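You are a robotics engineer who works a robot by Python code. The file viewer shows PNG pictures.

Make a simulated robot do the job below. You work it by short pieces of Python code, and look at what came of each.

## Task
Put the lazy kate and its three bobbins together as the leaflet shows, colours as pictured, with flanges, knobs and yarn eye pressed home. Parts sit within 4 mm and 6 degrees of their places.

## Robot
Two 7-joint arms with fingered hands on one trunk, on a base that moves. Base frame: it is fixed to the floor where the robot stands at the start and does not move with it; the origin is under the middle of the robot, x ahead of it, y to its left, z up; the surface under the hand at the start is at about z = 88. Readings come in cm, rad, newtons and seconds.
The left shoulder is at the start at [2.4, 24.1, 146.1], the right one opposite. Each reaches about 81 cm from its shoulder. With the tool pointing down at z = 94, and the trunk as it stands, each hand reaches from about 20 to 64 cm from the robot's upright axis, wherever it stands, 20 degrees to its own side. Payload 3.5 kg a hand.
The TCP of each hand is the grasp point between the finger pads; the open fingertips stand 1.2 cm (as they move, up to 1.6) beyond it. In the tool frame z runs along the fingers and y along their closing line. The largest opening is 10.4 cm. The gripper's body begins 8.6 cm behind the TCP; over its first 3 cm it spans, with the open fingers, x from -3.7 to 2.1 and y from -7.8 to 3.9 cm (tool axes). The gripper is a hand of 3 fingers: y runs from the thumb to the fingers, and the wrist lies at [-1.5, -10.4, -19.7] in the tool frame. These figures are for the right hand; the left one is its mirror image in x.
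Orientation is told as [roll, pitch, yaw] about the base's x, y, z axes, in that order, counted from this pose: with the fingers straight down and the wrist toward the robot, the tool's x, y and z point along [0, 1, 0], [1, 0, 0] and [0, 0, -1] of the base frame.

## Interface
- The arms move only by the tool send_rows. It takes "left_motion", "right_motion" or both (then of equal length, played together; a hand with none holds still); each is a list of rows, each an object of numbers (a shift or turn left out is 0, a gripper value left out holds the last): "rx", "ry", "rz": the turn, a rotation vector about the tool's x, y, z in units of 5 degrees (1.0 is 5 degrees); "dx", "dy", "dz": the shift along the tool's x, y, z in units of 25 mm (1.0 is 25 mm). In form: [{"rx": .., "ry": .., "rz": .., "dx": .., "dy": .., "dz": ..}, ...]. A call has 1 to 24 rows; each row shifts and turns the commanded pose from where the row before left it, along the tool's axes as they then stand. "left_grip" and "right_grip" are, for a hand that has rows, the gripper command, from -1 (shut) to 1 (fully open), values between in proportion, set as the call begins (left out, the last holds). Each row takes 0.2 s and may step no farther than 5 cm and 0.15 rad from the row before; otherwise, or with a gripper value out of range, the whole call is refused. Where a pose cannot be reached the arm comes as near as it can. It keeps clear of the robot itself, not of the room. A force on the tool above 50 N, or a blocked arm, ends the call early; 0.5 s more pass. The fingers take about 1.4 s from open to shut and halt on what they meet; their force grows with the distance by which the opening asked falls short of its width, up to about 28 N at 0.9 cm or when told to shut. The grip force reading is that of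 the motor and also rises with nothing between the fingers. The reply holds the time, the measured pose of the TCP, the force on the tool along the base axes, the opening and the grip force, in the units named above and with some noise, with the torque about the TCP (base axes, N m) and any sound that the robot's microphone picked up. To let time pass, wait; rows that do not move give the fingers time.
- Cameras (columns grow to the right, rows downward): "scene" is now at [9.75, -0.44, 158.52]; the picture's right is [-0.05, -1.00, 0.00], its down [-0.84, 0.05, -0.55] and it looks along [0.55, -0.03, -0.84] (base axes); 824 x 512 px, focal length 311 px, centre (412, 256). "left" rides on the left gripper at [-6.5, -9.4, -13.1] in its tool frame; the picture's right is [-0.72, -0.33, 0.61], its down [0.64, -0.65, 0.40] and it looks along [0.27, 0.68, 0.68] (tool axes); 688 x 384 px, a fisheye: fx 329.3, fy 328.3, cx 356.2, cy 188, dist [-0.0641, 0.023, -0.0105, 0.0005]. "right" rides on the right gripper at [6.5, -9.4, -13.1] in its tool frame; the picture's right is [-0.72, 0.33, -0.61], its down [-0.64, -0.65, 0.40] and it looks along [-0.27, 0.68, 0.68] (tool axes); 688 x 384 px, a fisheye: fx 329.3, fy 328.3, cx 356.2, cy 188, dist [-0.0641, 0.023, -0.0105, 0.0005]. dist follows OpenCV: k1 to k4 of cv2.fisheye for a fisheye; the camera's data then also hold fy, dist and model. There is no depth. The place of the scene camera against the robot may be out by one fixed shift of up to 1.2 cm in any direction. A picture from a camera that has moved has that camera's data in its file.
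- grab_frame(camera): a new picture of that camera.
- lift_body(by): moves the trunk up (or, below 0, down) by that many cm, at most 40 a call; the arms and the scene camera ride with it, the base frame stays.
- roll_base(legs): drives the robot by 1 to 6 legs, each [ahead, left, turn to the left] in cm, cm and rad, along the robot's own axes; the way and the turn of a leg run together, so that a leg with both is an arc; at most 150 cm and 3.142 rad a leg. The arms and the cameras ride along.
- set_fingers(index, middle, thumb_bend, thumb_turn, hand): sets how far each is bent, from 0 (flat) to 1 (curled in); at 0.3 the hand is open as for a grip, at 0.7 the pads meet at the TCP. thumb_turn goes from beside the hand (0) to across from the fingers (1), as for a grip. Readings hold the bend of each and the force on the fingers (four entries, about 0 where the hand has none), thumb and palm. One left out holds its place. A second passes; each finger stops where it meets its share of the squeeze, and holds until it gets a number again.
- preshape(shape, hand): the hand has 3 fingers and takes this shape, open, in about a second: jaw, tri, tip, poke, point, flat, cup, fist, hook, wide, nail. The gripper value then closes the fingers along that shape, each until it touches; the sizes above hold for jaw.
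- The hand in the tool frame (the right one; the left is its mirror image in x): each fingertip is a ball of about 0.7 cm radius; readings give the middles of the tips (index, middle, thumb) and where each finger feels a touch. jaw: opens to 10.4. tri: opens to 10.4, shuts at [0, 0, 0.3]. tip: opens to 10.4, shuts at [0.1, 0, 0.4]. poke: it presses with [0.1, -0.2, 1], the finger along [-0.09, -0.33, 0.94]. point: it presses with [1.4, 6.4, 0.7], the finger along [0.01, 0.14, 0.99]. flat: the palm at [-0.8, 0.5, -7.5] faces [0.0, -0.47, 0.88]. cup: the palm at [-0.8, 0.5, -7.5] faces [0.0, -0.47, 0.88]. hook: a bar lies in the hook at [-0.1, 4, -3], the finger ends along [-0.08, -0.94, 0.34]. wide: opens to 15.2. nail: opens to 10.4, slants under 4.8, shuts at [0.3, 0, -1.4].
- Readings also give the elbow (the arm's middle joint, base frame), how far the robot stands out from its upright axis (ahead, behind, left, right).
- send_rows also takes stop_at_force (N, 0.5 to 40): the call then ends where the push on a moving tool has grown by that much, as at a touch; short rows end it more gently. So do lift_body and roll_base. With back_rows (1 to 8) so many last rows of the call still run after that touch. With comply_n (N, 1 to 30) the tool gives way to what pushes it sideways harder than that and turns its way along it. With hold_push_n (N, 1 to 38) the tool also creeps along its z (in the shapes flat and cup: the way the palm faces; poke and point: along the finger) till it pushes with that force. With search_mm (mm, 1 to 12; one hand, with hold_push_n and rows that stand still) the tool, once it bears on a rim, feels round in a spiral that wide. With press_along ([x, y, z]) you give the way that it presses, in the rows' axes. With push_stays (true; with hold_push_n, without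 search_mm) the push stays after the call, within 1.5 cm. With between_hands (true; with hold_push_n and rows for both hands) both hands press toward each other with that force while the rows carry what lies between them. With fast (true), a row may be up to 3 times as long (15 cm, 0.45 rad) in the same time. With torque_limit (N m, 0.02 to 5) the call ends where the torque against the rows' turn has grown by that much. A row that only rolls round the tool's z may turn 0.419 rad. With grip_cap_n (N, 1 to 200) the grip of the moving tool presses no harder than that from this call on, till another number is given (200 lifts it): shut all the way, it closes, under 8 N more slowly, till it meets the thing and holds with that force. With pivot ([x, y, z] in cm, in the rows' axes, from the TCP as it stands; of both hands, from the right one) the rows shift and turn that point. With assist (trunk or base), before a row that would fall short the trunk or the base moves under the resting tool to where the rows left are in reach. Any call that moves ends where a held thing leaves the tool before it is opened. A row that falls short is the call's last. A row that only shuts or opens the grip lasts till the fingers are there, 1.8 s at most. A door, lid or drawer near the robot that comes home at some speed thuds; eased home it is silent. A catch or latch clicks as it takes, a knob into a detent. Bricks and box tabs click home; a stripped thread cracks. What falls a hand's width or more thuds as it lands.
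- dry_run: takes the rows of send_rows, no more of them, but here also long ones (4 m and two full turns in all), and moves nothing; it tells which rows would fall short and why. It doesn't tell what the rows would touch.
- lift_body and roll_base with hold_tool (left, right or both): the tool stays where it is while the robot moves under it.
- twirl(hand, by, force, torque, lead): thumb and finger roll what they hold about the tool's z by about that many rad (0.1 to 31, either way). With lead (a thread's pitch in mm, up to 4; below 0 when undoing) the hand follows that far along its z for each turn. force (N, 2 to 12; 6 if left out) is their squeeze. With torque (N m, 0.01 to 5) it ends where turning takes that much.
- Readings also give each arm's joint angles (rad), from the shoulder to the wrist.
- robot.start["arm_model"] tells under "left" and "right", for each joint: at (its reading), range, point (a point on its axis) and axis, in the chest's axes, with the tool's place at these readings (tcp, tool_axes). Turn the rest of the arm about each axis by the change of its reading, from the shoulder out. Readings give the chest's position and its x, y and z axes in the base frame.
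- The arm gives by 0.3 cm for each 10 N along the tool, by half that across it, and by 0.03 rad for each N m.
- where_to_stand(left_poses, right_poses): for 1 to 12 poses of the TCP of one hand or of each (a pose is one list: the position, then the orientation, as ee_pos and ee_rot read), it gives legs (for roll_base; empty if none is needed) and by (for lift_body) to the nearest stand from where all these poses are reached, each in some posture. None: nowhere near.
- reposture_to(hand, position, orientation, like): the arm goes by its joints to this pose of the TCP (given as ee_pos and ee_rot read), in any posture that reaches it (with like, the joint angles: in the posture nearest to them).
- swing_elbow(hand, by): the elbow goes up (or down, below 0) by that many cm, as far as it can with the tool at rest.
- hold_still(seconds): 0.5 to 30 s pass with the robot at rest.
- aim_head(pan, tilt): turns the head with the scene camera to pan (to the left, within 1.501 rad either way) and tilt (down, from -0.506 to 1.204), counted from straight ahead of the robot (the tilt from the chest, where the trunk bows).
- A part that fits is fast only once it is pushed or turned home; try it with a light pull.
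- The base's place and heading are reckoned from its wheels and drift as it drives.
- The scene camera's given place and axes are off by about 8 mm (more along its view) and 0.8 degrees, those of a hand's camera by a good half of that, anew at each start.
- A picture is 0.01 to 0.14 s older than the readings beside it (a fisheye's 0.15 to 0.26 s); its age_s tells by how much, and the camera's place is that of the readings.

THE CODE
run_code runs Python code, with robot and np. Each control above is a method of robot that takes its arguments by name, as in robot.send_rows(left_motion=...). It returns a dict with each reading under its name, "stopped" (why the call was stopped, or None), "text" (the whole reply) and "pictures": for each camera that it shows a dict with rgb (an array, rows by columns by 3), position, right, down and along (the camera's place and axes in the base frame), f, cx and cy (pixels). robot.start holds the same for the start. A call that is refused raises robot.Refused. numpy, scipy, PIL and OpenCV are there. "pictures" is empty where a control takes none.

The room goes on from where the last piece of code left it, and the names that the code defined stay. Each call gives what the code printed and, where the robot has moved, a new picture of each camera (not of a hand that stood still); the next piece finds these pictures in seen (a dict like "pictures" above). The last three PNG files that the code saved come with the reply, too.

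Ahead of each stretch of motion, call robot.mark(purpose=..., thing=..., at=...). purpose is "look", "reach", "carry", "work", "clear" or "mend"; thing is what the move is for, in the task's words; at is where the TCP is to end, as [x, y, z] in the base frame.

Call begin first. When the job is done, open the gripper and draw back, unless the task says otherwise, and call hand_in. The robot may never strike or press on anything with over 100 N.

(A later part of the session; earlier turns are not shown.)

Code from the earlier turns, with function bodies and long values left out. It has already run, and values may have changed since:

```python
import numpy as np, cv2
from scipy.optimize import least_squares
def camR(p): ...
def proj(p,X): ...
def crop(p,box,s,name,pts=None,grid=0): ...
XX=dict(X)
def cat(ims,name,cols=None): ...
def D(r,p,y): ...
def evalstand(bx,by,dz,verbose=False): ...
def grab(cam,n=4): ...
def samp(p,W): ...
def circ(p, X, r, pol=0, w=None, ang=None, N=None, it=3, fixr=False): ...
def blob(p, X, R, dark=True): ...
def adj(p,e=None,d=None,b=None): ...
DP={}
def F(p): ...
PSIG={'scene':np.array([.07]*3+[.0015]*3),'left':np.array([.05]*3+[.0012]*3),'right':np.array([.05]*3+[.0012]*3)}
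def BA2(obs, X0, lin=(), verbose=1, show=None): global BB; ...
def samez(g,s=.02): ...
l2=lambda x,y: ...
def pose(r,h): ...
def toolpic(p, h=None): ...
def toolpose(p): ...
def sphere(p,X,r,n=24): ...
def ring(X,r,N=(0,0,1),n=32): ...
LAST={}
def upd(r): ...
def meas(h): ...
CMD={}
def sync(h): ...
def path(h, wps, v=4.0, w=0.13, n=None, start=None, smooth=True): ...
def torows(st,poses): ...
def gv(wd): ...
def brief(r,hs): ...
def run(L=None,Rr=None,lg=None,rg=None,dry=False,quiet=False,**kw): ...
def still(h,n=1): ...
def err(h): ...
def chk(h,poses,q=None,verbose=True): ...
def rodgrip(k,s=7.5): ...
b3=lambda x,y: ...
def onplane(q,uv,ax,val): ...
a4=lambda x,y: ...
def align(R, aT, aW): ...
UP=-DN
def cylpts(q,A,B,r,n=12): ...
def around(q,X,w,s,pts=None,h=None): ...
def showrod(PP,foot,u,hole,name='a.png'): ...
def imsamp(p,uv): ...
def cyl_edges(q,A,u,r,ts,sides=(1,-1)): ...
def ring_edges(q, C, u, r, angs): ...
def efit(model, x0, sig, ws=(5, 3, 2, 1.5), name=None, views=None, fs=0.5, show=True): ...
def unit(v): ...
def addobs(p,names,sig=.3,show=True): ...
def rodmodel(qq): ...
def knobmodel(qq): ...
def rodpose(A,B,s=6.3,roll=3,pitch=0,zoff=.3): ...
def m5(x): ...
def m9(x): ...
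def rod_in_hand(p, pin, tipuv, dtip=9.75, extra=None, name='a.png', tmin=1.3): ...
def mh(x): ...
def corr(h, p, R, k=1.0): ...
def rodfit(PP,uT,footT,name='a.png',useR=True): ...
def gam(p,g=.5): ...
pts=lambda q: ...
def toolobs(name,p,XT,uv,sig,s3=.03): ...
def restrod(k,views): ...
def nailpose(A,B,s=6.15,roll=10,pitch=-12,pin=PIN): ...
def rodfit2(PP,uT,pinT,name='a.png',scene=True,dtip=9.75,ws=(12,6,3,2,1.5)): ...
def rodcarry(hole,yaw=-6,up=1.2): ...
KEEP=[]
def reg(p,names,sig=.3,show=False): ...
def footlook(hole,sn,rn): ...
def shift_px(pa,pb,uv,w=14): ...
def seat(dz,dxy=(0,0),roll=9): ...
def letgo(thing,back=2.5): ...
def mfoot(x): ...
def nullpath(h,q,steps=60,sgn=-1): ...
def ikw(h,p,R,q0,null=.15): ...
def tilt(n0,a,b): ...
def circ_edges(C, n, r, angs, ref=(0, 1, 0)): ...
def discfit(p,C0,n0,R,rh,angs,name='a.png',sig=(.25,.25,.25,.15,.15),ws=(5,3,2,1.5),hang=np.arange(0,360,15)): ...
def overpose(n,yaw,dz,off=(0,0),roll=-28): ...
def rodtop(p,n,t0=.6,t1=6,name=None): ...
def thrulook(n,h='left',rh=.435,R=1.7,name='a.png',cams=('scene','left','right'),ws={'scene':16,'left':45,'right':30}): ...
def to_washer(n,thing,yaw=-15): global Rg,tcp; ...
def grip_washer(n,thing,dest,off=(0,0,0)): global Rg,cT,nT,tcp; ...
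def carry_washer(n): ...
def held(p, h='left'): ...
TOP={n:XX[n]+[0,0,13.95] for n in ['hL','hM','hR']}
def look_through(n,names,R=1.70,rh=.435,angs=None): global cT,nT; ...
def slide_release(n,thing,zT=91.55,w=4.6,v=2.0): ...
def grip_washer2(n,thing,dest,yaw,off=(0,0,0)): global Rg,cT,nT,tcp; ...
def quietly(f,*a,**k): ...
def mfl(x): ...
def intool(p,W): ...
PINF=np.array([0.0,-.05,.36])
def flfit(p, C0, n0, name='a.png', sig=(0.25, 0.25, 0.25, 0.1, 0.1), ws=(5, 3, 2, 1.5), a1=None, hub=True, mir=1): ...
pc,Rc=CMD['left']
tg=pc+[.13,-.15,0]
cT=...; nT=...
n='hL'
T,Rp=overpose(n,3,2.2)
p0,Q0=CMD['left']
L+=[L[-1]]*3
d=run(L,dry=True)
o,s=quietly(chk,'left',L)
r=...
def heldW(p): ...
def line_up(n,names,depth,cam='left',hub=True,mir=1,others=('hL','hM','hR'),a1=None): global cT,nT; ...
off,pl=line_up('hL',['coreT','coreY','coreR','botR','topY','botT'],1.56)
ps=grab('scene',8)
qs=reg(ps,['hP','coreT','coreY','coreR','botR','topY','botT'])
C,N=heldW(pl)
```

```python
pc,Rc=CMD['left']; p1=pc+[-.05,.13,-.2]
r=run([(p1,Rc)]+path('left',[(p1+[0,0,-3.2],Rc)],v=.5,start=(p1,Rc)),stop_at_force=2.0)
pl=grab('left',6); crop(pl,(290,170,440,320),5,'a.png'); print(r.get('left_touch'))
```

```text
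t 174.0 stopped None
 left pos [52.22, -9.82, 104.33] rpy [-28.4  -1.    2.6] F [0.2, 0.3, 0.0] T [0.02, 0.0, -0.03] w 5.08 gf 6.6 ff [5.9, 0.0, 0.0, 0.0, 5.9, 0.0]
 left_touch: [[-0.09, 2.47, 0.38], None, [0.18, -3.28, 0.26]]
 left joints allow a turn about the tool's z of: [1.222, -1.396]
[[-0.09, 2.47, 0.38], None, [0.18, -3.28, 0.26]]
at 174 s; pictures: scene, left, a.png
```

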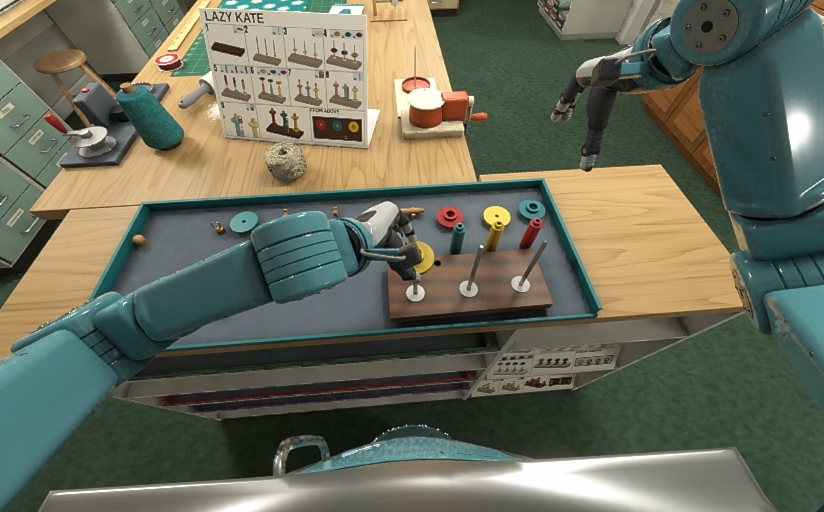

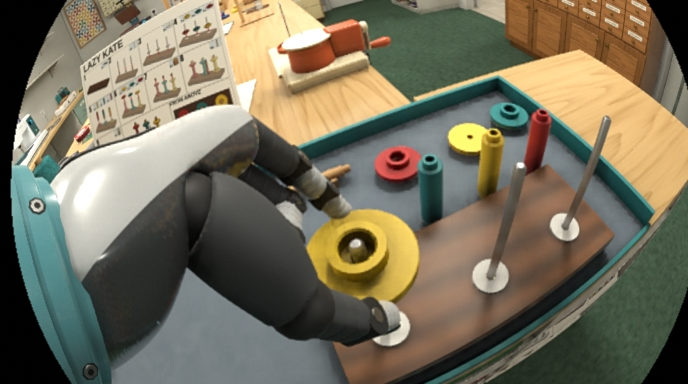

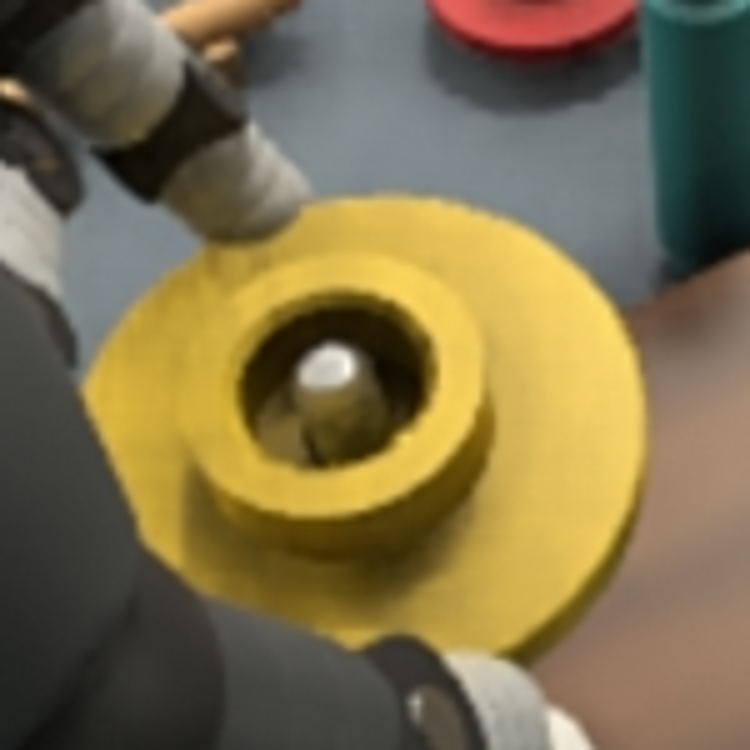

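```python
pc,Rc=CMD['left']; pm,Rm=meas('left'); print(pm+Rm@cT-XX['hL'])
p2=pc.copy(); p2[2]=94.3; p2[1]-=.06
robot.mark(purpose='carry',thing='yellow bottom flange',at=[p2[0],p2[1],93.6])
r=run(path('left',[(p2,Rc)],v=2.0),quiet=True); print(r['stopped'],r['left_wrist_force'])
r=run(path('left',[(p2-[0,0,1.55],Rc)],v=.26),stop_at_force=2.0)
pm,Rm=meas('left'); print(pm+Rm@cT,r.get('left_touch'))
pl=grab('left',6); crop(pl,(290,170,440,320),5,'a.png')
ps=grab('scene',8); around(gam(F(ps),.8),XX['hL']+[0,0,2],30,12).save('b.png')
pr=grab('right',8); crop(gam(pr,.8),(0,190,90,290),8,'c.png')
```

```text
[-0.158  0.155 12.834]
None [0.2, 0.1, -0.2]
t 177.4 stopped stopped in row 6 (left hand): the force on the tool changed by as much as was asked; the commanded pose now lies on the row's line, as far along as the tool got
 left pos [52.37, -9.74, 93.55] rpy [-28.3  -0.9   3.2] F [0.4, -0.9, 0.6] T [0.01, 0.04, -0.03] w 5.23 gf 6.8 ff [6.2, 0.0, 0.0, 0.0, 5.9, 0.0]
 left_touch: [[-0.01, 2.52, 0.45], None, [0.1, -3.21, 0.33]]
 left joints allow a turn about the tool's z of: [6.109, -1.047]
 stopped in row 6 (left hand): the force on the tool changed by as much as was asked; the commanded pose now lies on the row's line, as far along as the tool got
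[ 52.016 -10.084  93.491] [[-0.01, 2.52, 0.45], None, [0.1, -3.21, 0.33]]
at 177 s; pictures: scene, left, a.png, b.png, c.png
```

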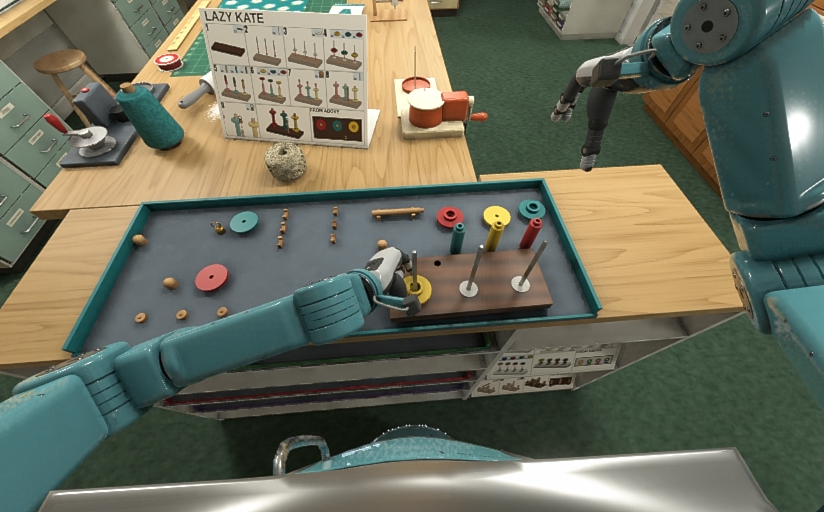

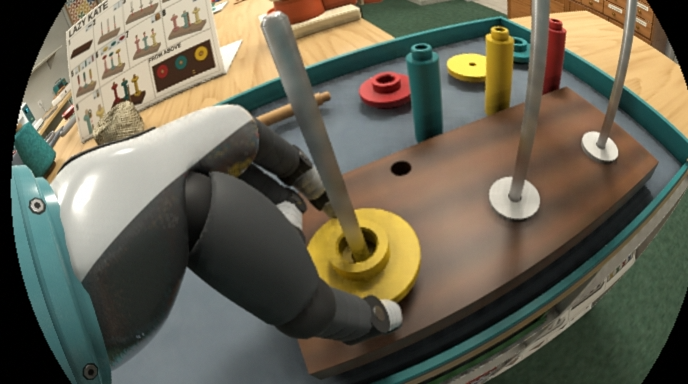

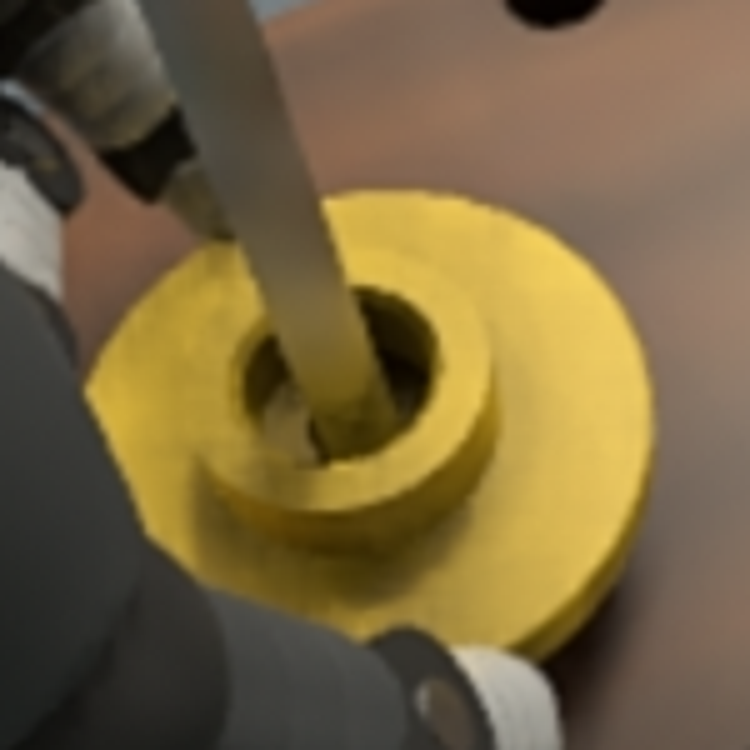

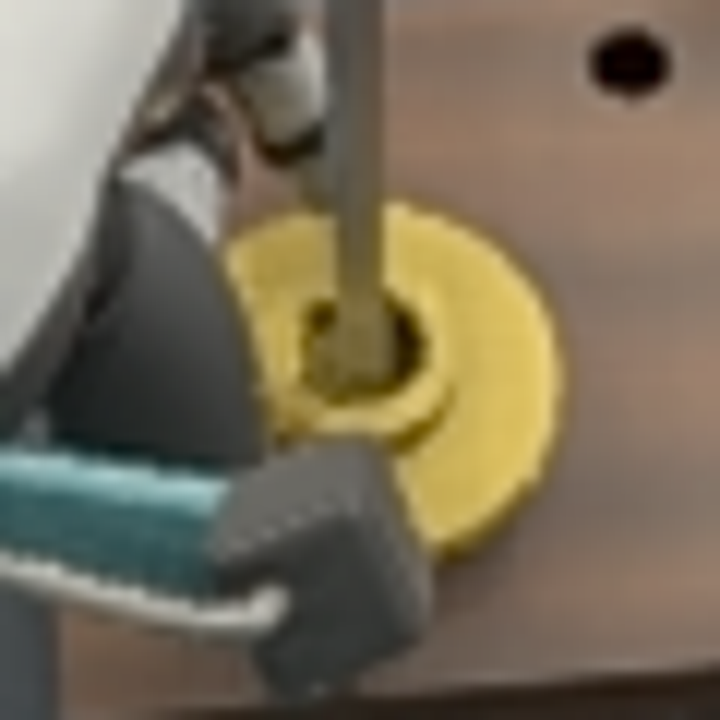

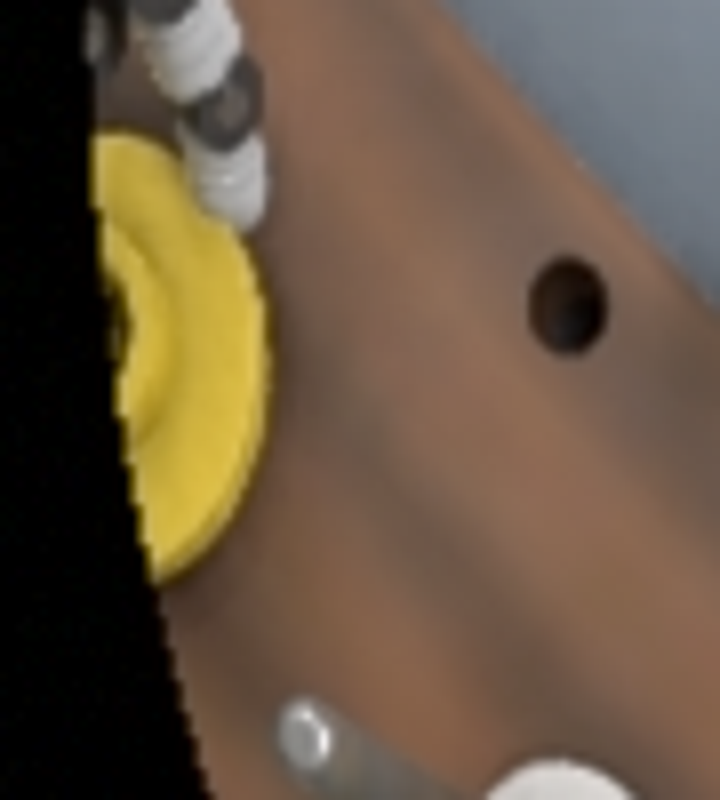

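```python
def handcaps(h,w,shape='tip'):
    m=np.array([-1,1,1.]) if h=='left' else np.ones(3); t=w/2+.7
    C=[('idx',[.6,3,-8.6],[.4,max(t+.8,3.3),-3.6],1.1),('idx2',[.4,max(t+.8,3.3),-3.6],[0,t,.4],.85),
       ('thb0',[-.6,-5.3,-11.5],[-.2,-5.2,-7],2.3),('thb1',[-.2,-5.2,-7],[0,-max(t+.6,3.8),-2.3],1.2),('thb2',[0,-max(t+.6,3.8),-2.3],[0,-t,.3],.9),
       ('palm',[-.8,-7,-16],[-.8,1,-10.8],3.0),('wrist',[-1.5,-10.4,-19.7],[-1.3,-9,-18],4.8),('cam',[6.8,-10.2,-13.9],[4.5,-11,-18],2.0)]
    if shape in('tip','nail'): C+=[('mid',[-1.6,3,-8.6],[-1.3,3.3,-4.3],1.15),('mid2',[-1.3,3.3,-4.3],[-.9,-.3,-4.7],1.1)]
    else: C+=[('mid',[-1.6,3,-8.6],[-1.3,max(t+.8,3.3),-3.6],1.15),('mid2',[-1.3,max(t+.8,3.3),-3.6],[-1.1,t,.4],.85)]
    return [(n,np.array(a,float)*m,np.array(b,float)*m,r) for n,a,b,r in C]
def segd(a,b,c,d):
    s=np.linspace(0,1,15)[:,None]; P=a+(b-a)*s; u=d-c; t=np.clip(((P-c)@u)/max(u@u,1e-9),0,1)[:,None]
    return np.linalg.norm(P-(c+t*u),axis=1).min()
OBS={}
for n in('hL','hM','hR'): OBS['rod'+n]=(XX[n].copy(),TOP[n].copy(),.35)
for n in('coreT','coreY','coreR'): OBS[n]=(XX[n]-[0,0,9],XX[n]-[0,0,.5],1.1)
for n in('knob1','knob2','knob3'): OBS[n]=(np.r_[XX[n][:2],89],np.r_[XX[n][:2],90.4],1.05)
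OBS['eye']=(np.r_[XX['eyeBase'][:2],89],np.r_[XX['eyeBase'][:2],91.6],1.0); OBS['post']=(XX['postL'],XX['postR'],.7)
_t=np.radians(3.6); _ux=np.array([np.cos(_t),np.sin(_t),0]); _uy=np.array([-np.sin(_t),np.cos(_t),0])
def clr(h,L,w,shape='tip',skip=(),q=None,arm=True,show=4):
    caps=handcaps(h,w,shape); res={}; q=np.array(LAST[h+'_joint angles']) if q is None else q
    EL=[None]*len(L)
    if arm:
        o,s=quietly(chk,h,L); EL=[np.array([float(v) for v in l.split('elbow')[1].strip(' []').split()]) for l in s.splitlines() if 'elbow' in l]
    for i,(p,R) in enumerate(L):
        W=[(n,p+R@a,p+R@b,r) for n,a,b,r in caps]
        if arm: W.append(('forearm',W[6][1],EL[i],5.0))
        for k,(c,d,ro) in OBS.items():
            if k in skip: continue
            for n,a,b,r in W:
                v=segd(a,b,c,d)-r-ro
                if k not in res or v<res[k][0]: res[k]=(round(float(v),1),n,i)
    print(h,len(L),sorted([(v,k) for k,v in res.items()])[:show])
p0,Q0=CMD['left']
for yaw in(-15,-25,-35):
    Rg=D(-28,0,yaw); pre=np.r_[XX['botR'][:2],92.8]-Rg@PINF*[1,1,0]
    L=path('left',[(p0+[0,.4,2.0],Q0),(p0+[.4,4.6,4.2],Q0),([62,-4.8,99.5],D(-28,0,yaw*.5)),([71,-13.5,96],Rg),(pre,Rg)],v=4.0)
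    d,s=quietly(run,L+path('left',[(pre-[0,0,2.7],Rg)],start=L[-1]),dry=True); print(yaw,s[:60]); clr('left',L+[(pre-[0,0,2.7],Rg)],7.2)
    o,s=quietly(chk,'left',L); print(s.splitlines()[-1],o)
```

```text
-15 dry 11 every row is in reach
left fingertips at the last pos
left 11 [((2.2, 'mid2', 0), 'rodhL'), ((2.7, 'mid2', 10), 'post'), ((3.3, 'thb2', 10), 'coreT'), ((7.0, 'idx2', 3), 'knob1')]
[ 72.2 -18.2  92.8] [-28.   0. -15.] err 0.00 mg 0.35 [ 1.11 -0.05 -1.23  0.79  1.03 -0.65  0.6 ] elbow [ 43.  12. 115.] (np.float64(4.8836103620330325e-14), np.float64(0.28510941305016235))
-25 dry 11 left hand would fall short: row 11 (row 11: the arm i
left 11 [((2.2, 'mid2', 0), 'rodhL'), ((2.9, 'mid2', 10), 'post'), ((3.8, 'thb2', 10), 'coreT'), ((6.8, 'thb2', 5), 'knob1')]
[ 72.2 -18.2  92.8] [-28.   0. -25.] err 0.00 mg 0.26 [ 1.14 -0.14 -1.14  0.53  1.35 -0.69  0.07] elbow [ 43.   9. 116.] (np.float64(3.5742167569914683e-14), np.float64(0.2599413308923541))
-35 dry 12 left hand would fall short: row 10, 11, 12 (row 10: t
left 12 [((2.2, 'mid2', 0), 'rodhL'), ((3.0, 'mid2', 11), 'post'), ((4.4, 'thb2', 11), 'coreT'), ((6.5, 'thb2', 6), 'knob1')]
[ 72.2 -18.2  92.8] [-28.   0. -35.] err 2.13 mg 0.00 [ 1.25 -0.35 -0.92  0.03  1.56 -0.81 -0.53] elbow [ 43.   3. 120.] (np.float64(2.130622968560993), np.float64(0.0))
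at 177 s; pictures: scene
```

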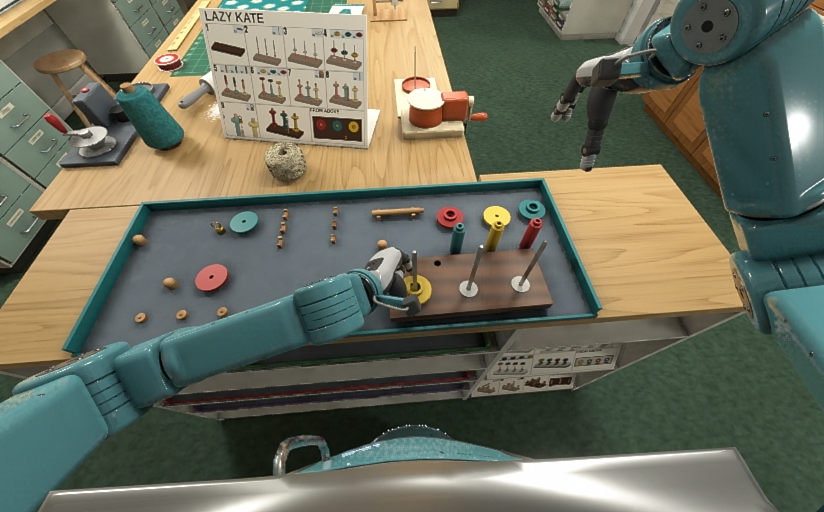

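```python
yaw=-12; Rg=D(-28,0,yaw); pre=np.r_[XX['botR'][:2],92.8]-Rg@PINF*[1,1,0]
L=path('left',[(p0+[0,.4,2.0],Q0),(p0+[.4,4.6,4.2],Q0),([62,-4.8,99.5],D(-28,0,yaw*.5)),([71,-13.5,96],Rg),(pre,Rg)],v=3.8); L+=[L[-1]]*3
robot.mark(purpose='clear',thing='yellow bottom flange',at=list(p0+[.4,4.6,4.2]))
r=run(still('left',1),lg=gv(7.2),quiet=True); print(r.get('left_touch'),r['left_gripper_width'])
if not r.get('left_touch'):
    robot.mark(purpose='reach',thing='red bottom flange',at=[pre[0],pre[1],90.15])
    r=run(L); print(err('left'),r['left_joint angles'])
    P19=grab('left',8); q=F(P19)
    around(gam(q,.8),XX['botR'],70,6,np.vstack([proj(q,ring(XX['botR'],.95)),proj(q,ring(XX['botR']-[0,0,.94],3.0,n=48))])).save('a.png')
```

```text
None 7.53
t 181.7 stopped None
 left pos [72.2, -18.13, 92.58] rpy [-28.4   0.4 -12.2] F [-0.2, 0.2, 0.1] T [-0.01, 0.0, 0.0] w 7.53 gf 0.0 ff [0.1, 0.1, 0.0, 0.0, 0.0, 0.0]
 left_mean force: [-0.22, -0.21, -0.25]
 right_mean force: [0.27, 0.23, -0.01]
 left joints allow a turn about the tool's z of: [0.175, -0.873]
(array([-0.012, -0.002, -0.142]), array([-0.29,  0.4 , -0.16])) [1.103, -0.033, -1.251, 0.829, 0.96, -0.649, 0.735]
at 182 s; pictures: scene, left, a.png
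```

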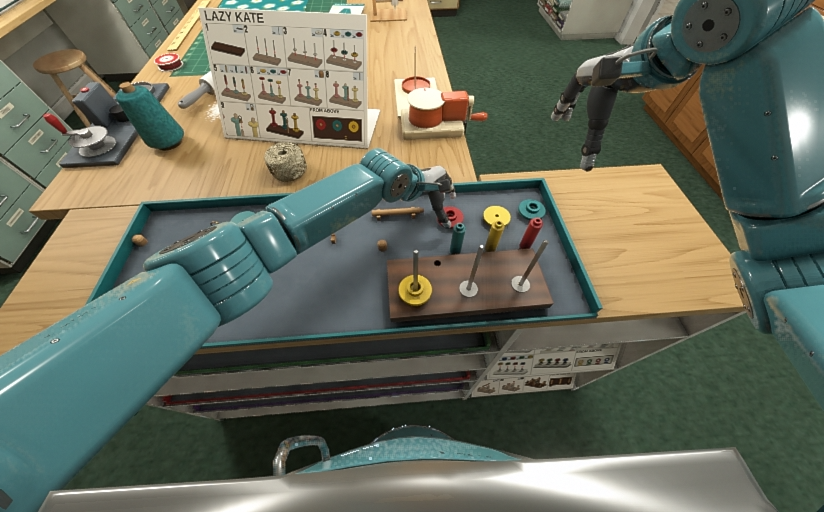

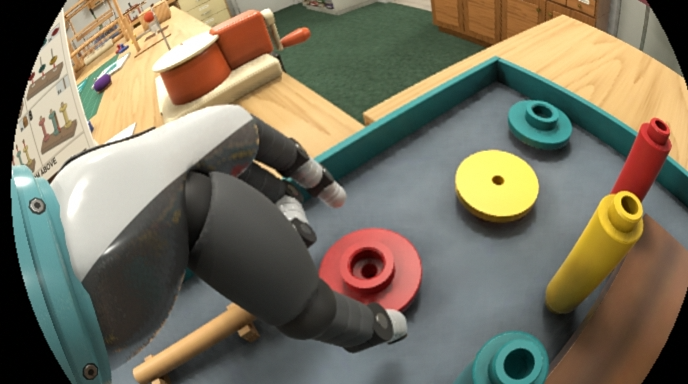

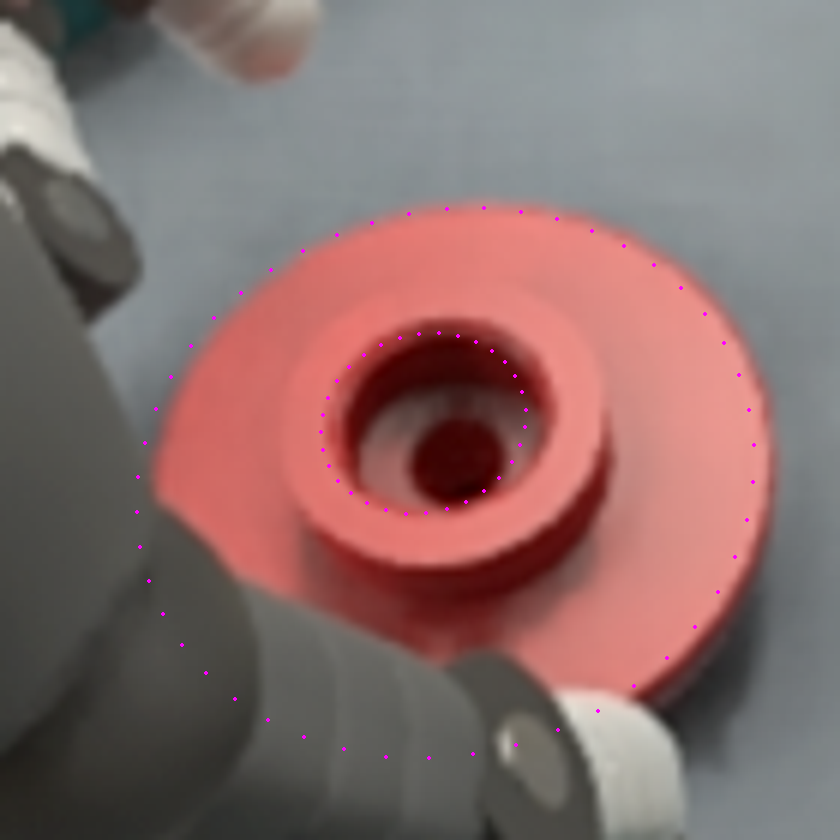

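```python
def fl_off(h,p,ztop,hub,C0=None,a1=None,name='a.png'):
    # offset (base axes) of the rim's middle from the pinch point; height from the kinematics
    mir=1 if h=='left' else -1
    pt,Rt=toolpose(p); n0=Rt.T@UP
    C,n=flfit(p,C0,n0,name=name,sig=(.3,.3,.3,.005,.005),hub=hub,mir=mir,a1=a1)
    cam=toolpic(p)['position']; zf=(pt+Rt@C)[2]; d=C-cam; C2=C+d*(ztop-zf)/(Rt@d)[2]*.7
    o=Rt@(C2-.36*n0-PINF); print('z by size',round(zf,2),'offset',o,'world',pt+Rt@C2)
    return o,C2,n0
def flange_grip(h,p,n,thing,dest,hub=True,ztop=90.23,cap=7,lift=(0,0,3.0)):
    global cT,nT
    mir=1 if h=='left' else -1
    o,C,n0=fl_off(h,p,ztop,hub,intool(p,np.r_[XX[n][:2],ztop]),a1=np.r_[np.arange(-48,-14,5),np.arange(0,130,6)])
    if np.linalg.norm(o[:2])>.8: return
    pc,Rc=CMD[h]; tg=pc+o; kw=lambda L:dict(L=L) if h=='left' else dict(Rr=L); g=lambda v:dict(lg=v) if h=='left' else dict(rg=v)
    L=path(h,[(tg+[0,0,1.3],Rc),(tg,Rc)],v=1.2); L+=[L[-1]]*2
    r=run(**kw(L),quiet=True); print(r['stopped'],r.get(h+'_touch'))
    if r['stopped'] or r.get(h+'_touch'): return
    o,C,n0=fl_off(h,grab(h,8),ztop,hub,PINF+.36*n0)
    if np.linalg.norm(o)>.45: return
    if np.linalg.norm(o*[.6,1,1])>.13: tg=tg+.85*o; run(**kw([(tg,Rc)]),quiet=True)
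    r=run(**kw(still(h,2)),**g(-1),grip_cap_n=cap); print(r[h+'_fingertips'])
    T=r.get(h+'_touch')
    if not(T and T[0] and T[2]): return
    robot.mark(purpose='carry',thing=thing,at=list(XX[dest]+[0,0,2.0 if hub else 12]))
    L=path(h,[(tg+lift,Rc)],v=1.0); r=run(**kw(L+[L[-1]]),quiet=True); print(r[h+'_fingertips'],r.get(h+'_touch'))
    cT,nT=flfit(grab(h,8),PINF+.36*n0+[0,-.25,0],n0,hub=hub,mir=mir); print(cT,Rc@nT,Rc@(cT-.36*nT-PINF))
    return True
print(flange_grip('left',P19,'botR','red bottom flange','hR'))
```

```text
fit [ 1.     0.087  2.546  0.001 -0.022] sd [0.028 0.043 0.068 0.004 0.008] med px 0.22 n 67
z by size 89.94 offset [-0.017 -0.152 -2.558] world [ 72.042 -18.457  90.144]
None None
fit [-0.075  0.059  0.282  0.    -0.025] sd [0.019 0.035 0.053 0.004 0.007] med px 0.17 n 73
z by size 90.02 offset [ 0.012 -0.027 -0.108] world [ 72.229 -18.45   90.166]
t 184.8 stopped None
 left pos [72.17, -18.26, 90.16] rpy [-28.4   0.4 -12.2] F [-0.8, 0.3, -0.5] T [0.01, 0.02, 0.0] w 5.3 gf 6.7 ff [6.4, 0.0, 0.1, 0.0, 6.2, 0.0]
 left_mean force: [-0.01, 0.12, 0.01]
 left_touch: [[0.0, 2.6, 0.42], None, [-0.01, -3.18, 0.3]]
 right_mean force: [-0.03, -0.21, 0.01]
 left joints allow a turn about the tool's z of: [0.0, -0.698]
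[[0.03, 3.02, 0.42], [0.97, -0.41, -5.07], [0.02, -3.83, 0.27]]
[[0.03, 3.02, 0.42], [0.9, -0.32, -5.85], [-0.12, -3.72, 0.31]] [[-0.05, 2.62, 0.4], None, [0.12, -3.26, 0.32]]
fit [-0.037 -0.032  0.281  0.003 -0.022] sd [0.02  0.036 0.054 0.007 0.007] med px 0.26 n 74
[-0.037 -0.032  0.281] [-0.03  -0.004  1.   ] [ 0.029  0.003 -0.273]
True
at 186 s; pictures: scene, left, a.png
```

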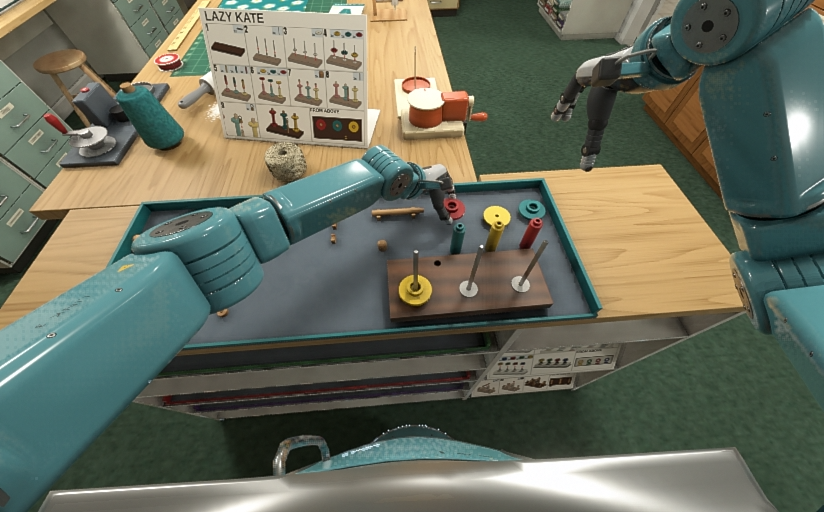

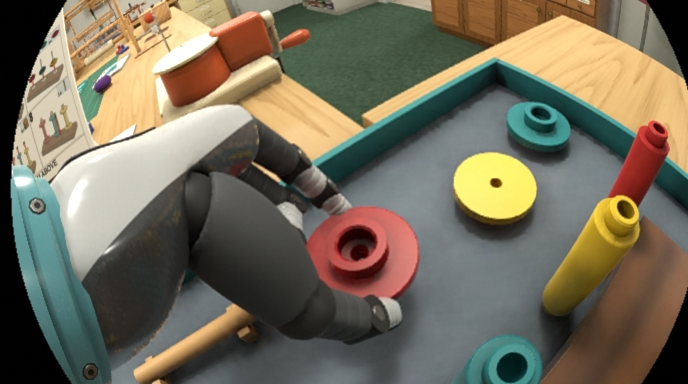

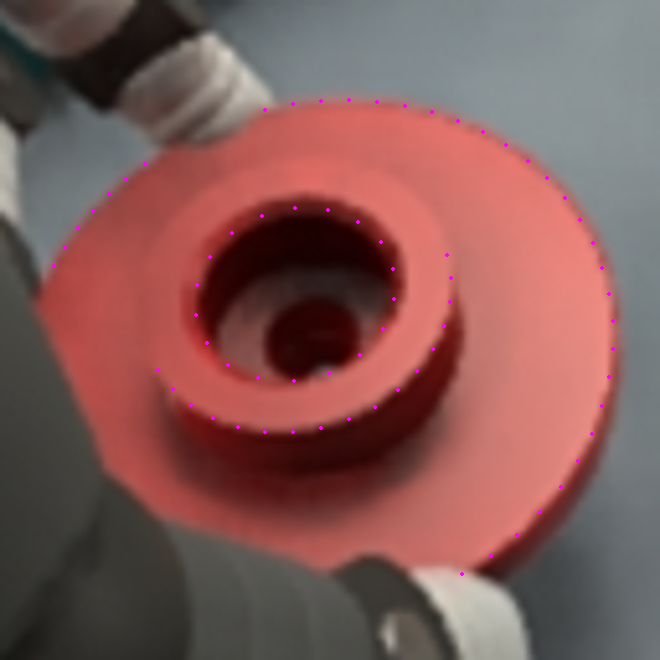

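```python
def bytouch(h,C,w=.75,b=.06):
    # slide the fitted centre along the view ray to where the touches say it is
    ys=[]
    for k in range(1):
        T=LAST.get(h+'_touch'); ys.append((T[0][1]+T[2][1])/2)
    ys.append((LAST[h+'_fingertips'][0][1]+LAST[h+'_fingertips'][2][1])/2+.07)
    d=C-np.array([-6.5 if h=='left' else 6.5,-9.4,-13.1]); return C+d*w*(np.mean(ys)+b-C[1])/d[1]
cT=bytouch('left',cT); p0,Q0=CMD['left']; nT=unit(Q0.T@UP+.3*(nT-Q0.T@UP)); print(cT)
n='hR'; T,Rp=overpose(n,3,2.2)
L=path('left',[(p0+[0,0,6],Q0),([68,-20.5,105.5],D(-28,0,-8)),([60,-26,109],D(-28,0,0)),(T+[1.6,1.0,.9],Rp),(T,Rp)],v=3.8); L+=[L[-1]]*3
print(np.round([p for p,_ in L],1)[:-3]); clr('left',L,5.3)
d=run(L,dry=True)
if 'every row' in d['text']:
    r=run(L); print(err('left'),r['left_joint angles'],r['left_elbow'])
```

```text
[-0.144 -0.188  0.058]
[[ 72.1 -18.3  95.3]
 [ 72.1 -18.3  98.7]
 [ 71.2 -18.8 101.9]
 [ 68.9 -20.  104.7]
 [ 66.5 -21.4 106.6]
 [ 63.8 -23.3 108.1]
 [ 60.9 -25.4 108.9]
 [ 58.  -27.3 108.9]
 [ 55.  -29.1 108.5]
 [ 53.8 -29.9 107.7]]
left 13 [((2.2, 'thb2', 8), 'rodhR'), ((3.7, 'thb1', 0), 'coreT'), ((6.4, 'thb1', 6), 'rodhM'), ((6.7, 'idx2', 0), 'post')]
dry 13 every row is in reach
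left fingertips at the last pose, as now bent (base frame): [[56.8, -29.8, 107.4], [53.4, -26.3, 112.4], [50.1, -30.1, 107.5]]
t 188.6 stopped None
 left pos [53.78, -29.94, 107.75] rpy [-28.4   0.9   2.8] F [0.3, -0.5, -0.1] T [-0.03, 0.01, -0.02] w 5.18 gf 7.0 ff [6.3, 0.1, 0.0, 0.0, 6.3, 0.0]
 left_mean force: [-0.08, -0.2, -0.08]
 left_touch: [[0.05, 2.66, 0.4], None, [0.08, -3.23, 0.34]]
 right_mean force: [-0.11, -0.06, 0.25]
 left joints allow a turn about the tool's z of: [2.618, -0.698]
(array([-0.037,  0.085, -0.062]), array([-0.2 ,  0.49, -0.27])) [1.435, -0.159, -1.562, 1.656, 0.628, -1.386, 2.04] [45.65, 8.45, 123.42]
at 189 s; pictures: scene, left
```

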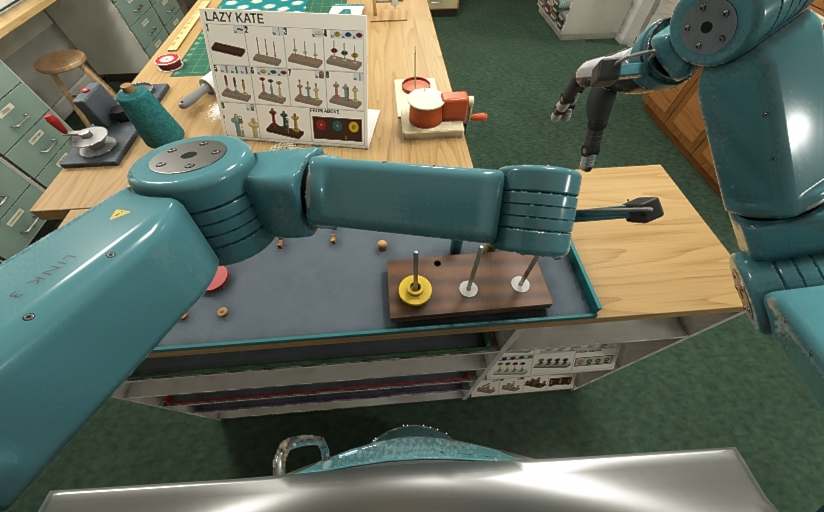

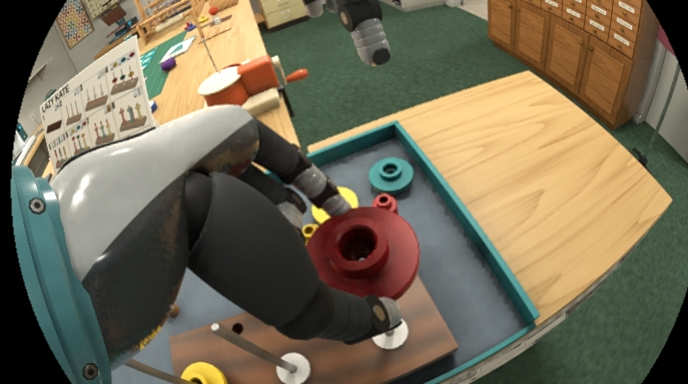

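```python
def reg2(p,names,tops=(),sig=.3,show=False,extra=()):
    ob=addobs(p,names,sig,show=show); KEEP.append(p)
    W=[XX[o[0]] for o in ob]; uv=[o[2] for o in ob]
    for n in tops:
        xx=quietly(rodtop,p,n)[0]; W.append(TOP[n]); uv.append(proj(F(p),xx[:3]))
        if show: print('top',n,np.round(xx[:3]-TOP[n],2))
    for w_,u_ in extra: W.append(w_); uv.append(u_)
    W=np.array(W); uv=np.array(uv); S_=PSIG[p['cam']]*1.3
    s=least_squares(lambda d:np.r_[((proj(adj(p,None,d),W)-uv)/sig).ravel(),d/S_],np.zeros(6),loss='cauchy',f_scale=2,x_scale=S_)
    DP[id(p)]=s.x; print('reg',p['cam'],len(W),np.round(s.x[:3],2),np.round(np.degrees(s.x[3:]),2),'px',np.round(np.abs(s.fun[:-6]*sig).reshape(-1,2).max(1),2))
    return F(p)
def line_up(n,names,depth,tops=(),cam='left',hub=True,a1=None):
    global cT,nT
    mir=1 if cam=='left' else -1
    pl=grab(cam,10); q=reg2(pl,names,tops)
    c1,n1=flfit(pl,cT,nT,name='b.png',sig=(.1,.1,.1,.01,.01),hub=hub,mir=mir,a1=a1); cT=bytouch(cam,c1); nT=n1; C,N=heldW(pl); B=C-depth*N
    print('cT',cT,'bore end off',B-TOP[n],'N',N)
    return B-TOP[n],pl
off,pl=line_up('hR',['coreR','coreY','botT','hP'],1.56,tops=['hM'])
C,N=heldW(pl)
pr=grab('right',8); qr=reg2(pr,['hP','coreT','coreY','coreR','topY','botT'])
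around(gam(qr,.7),C,70,6,np.vstack([proj(qr,ring(C,3.0,N,48)),proj(qr,ring(C+.96*N,.97,N,24)),proj(qr,ring(TOP['hR'],.3))])).save('c.png')
```

```text
reg left 5 [-0.    0.06  0.1 ] [-0.02 -0.12 -0.03] px [0.19 0.18 0.18 0.2  0.54]
fit [-0.152 -0.166  0.125 -0.002  0.007] sd [0.023 0.04  0.054 0.006 0.007] med px 0.36 n 72
cT [-0.181 -0.208  0.065] bore end off [-0.049  0.092  0.488] N [0.015 0.005 1.   ]
reg right 6 [ 0.    0.02 -0.08] [-0.03 -0.04 -0.  ] px [0.09 0.11 0.07 0.12 0.1  0.09]
at 189 s; pictures: b.png, c.png
```

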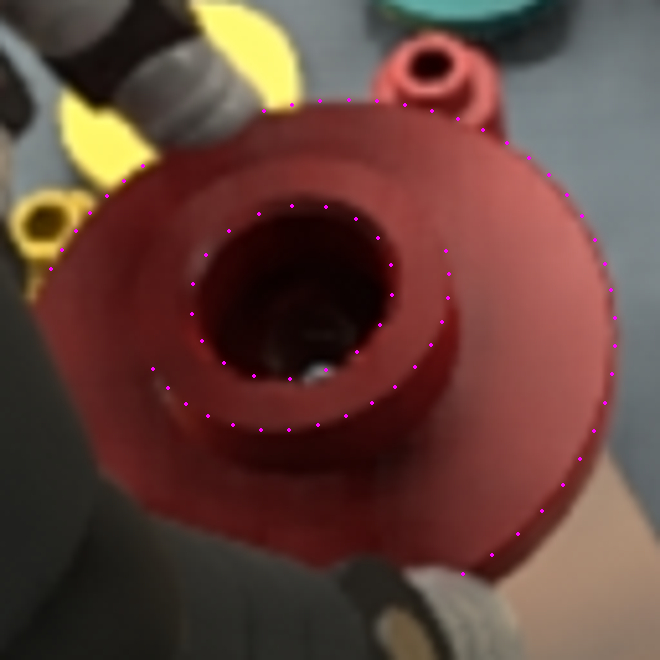

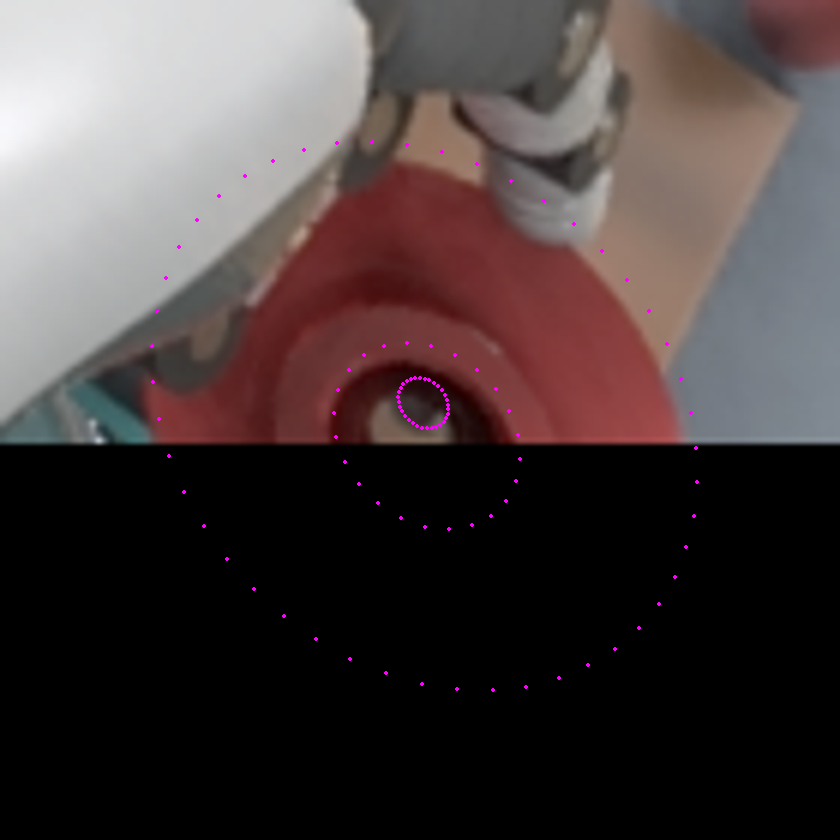

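```python
ql=F(pl); pr=grab('right',16); qr=reg2(pr,['hP','coreT','coreY','coreR','topY','botT'])
def m2(x):
    C=x[:3]; n=tilt(UP,x[3],x[4]); R=x[5]
    return [(ql,*circ_edges(C,n,R,np.r_[np.arange(45,70,5),np.arange(100,235,6)])),(ql,*circ_edges(C+.96*n,n,x[6],np.arange(0,360,20))),
            (qr,*circ_edges(C,n,R,np.r_[np.arange(58,72,4),np.arange(100,142,4)])),(qr,*circ_edges(C+.96*n,n,x[6],np.arange(-10,130,12))),(qr,*circ_edges(C+.96*n,n,1.5,np.arange(0,100,10)))]
x=efit(m2,np.r_[C+[-.1,-.1,0],0,0,3.0,.97],[.3,.3,.3,.02,.02,.05,.05],ws=(4,3,2,1.5),name='a.png')
N2=tilt(UP,x[3],x[4]); print(x[:3]-1.56*N2-TOP['hR'],N2)
around(gam(qr,.5),TOP['hR'],16,24,np.vstack([proj(qr,ring(x[:3]-1.56*N2,.42,N2,24)),proj(qr,ring(TOP['hR'],.3,n=10))])).save('c.png')
```

```text
reg right 6 [ 0.    0.02 -0.08] [-0.03 -0.04 -0.  ] px [0.09 0.11 0.06 0.11 0.11 0.13]
fit [ 53.443 -29.902 107.842   0.012   0.006   2.976   0.916] sd [0.013 0.009 0.023 0.008 0.006 0.011 0.008] med px 0.23 n 85
[-0.239  0.113  0.718] [0.012 0.006 1.   ]
at 189 s; pictures: a.png, c.png
```

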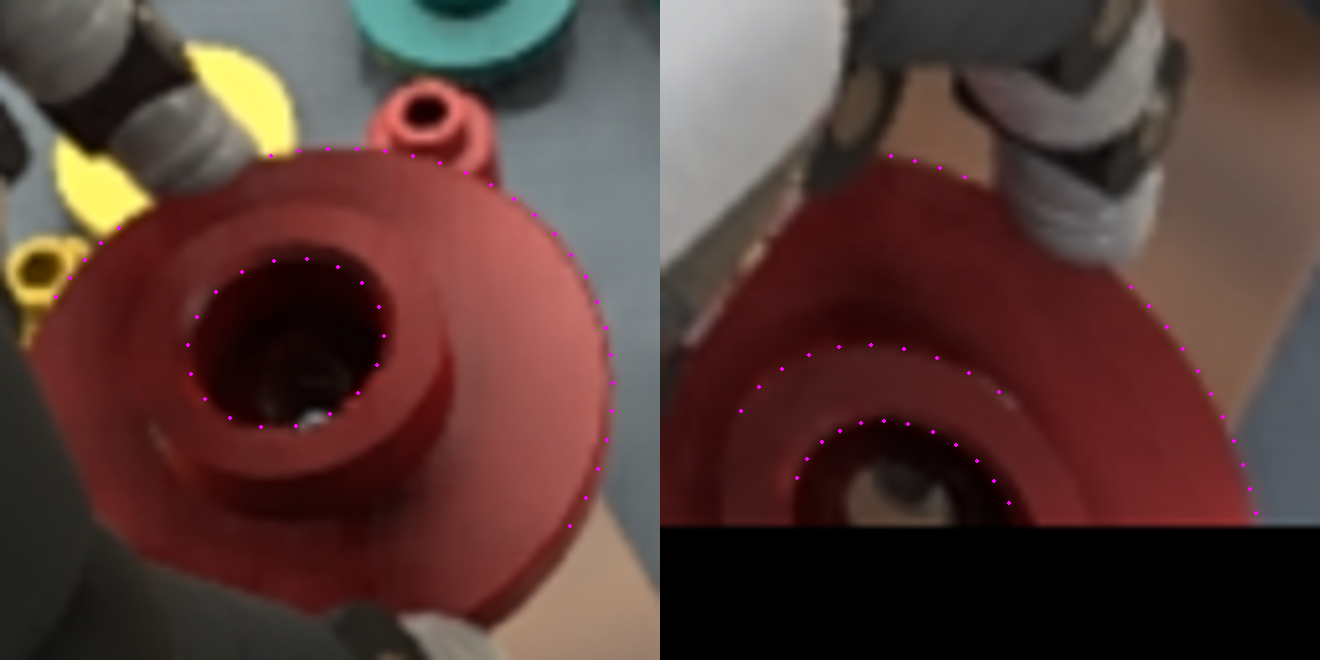

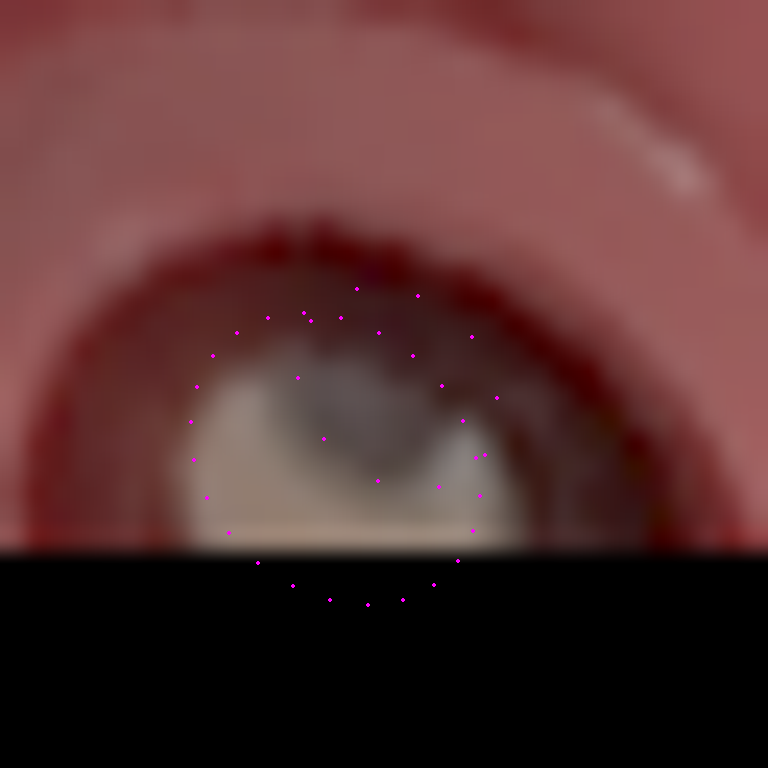

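```python
print(intool(pl,x[:3]))
pc,Rc=CMD['left']; p1=pc+[.17,-.09,-.2]
r=run([(p1,Rc)]+path('left',[(p1+[0,0,-3.2],Rc)],v=.5,start=(p1,Rc)),stop_at_force=2.0)
pl=grab('left',6); crop(gam(pl,.7),(290,170,440,320),5,'a.png'); print(r.get('left_touch'))
```

```text
[-0.261 -0.406 -0.151]
t 190.8 stopped None
 left pos [53.9, -29.87, 104.29] rpy [-28.4   0.9   2.8] F [0.8, -0.3, 0.4] T [-0.02, 0.0, 0.0] w 5.15 gf 7.2 ff [6.7, 0.0, 0.0, 0.1, 6.7, 0.0]
 left_touch: [[-0.04, 2.58, 0.41], None, [0.17, -3.26, 0.26]]
 left joints allow a turn about the tool's z of: [2.618, -0.698]
[[-0.04, 2.58, 0.41], None, [0.17, -3.26, 0.26]]
at 191 s; pictures: scene, left, a.png
```

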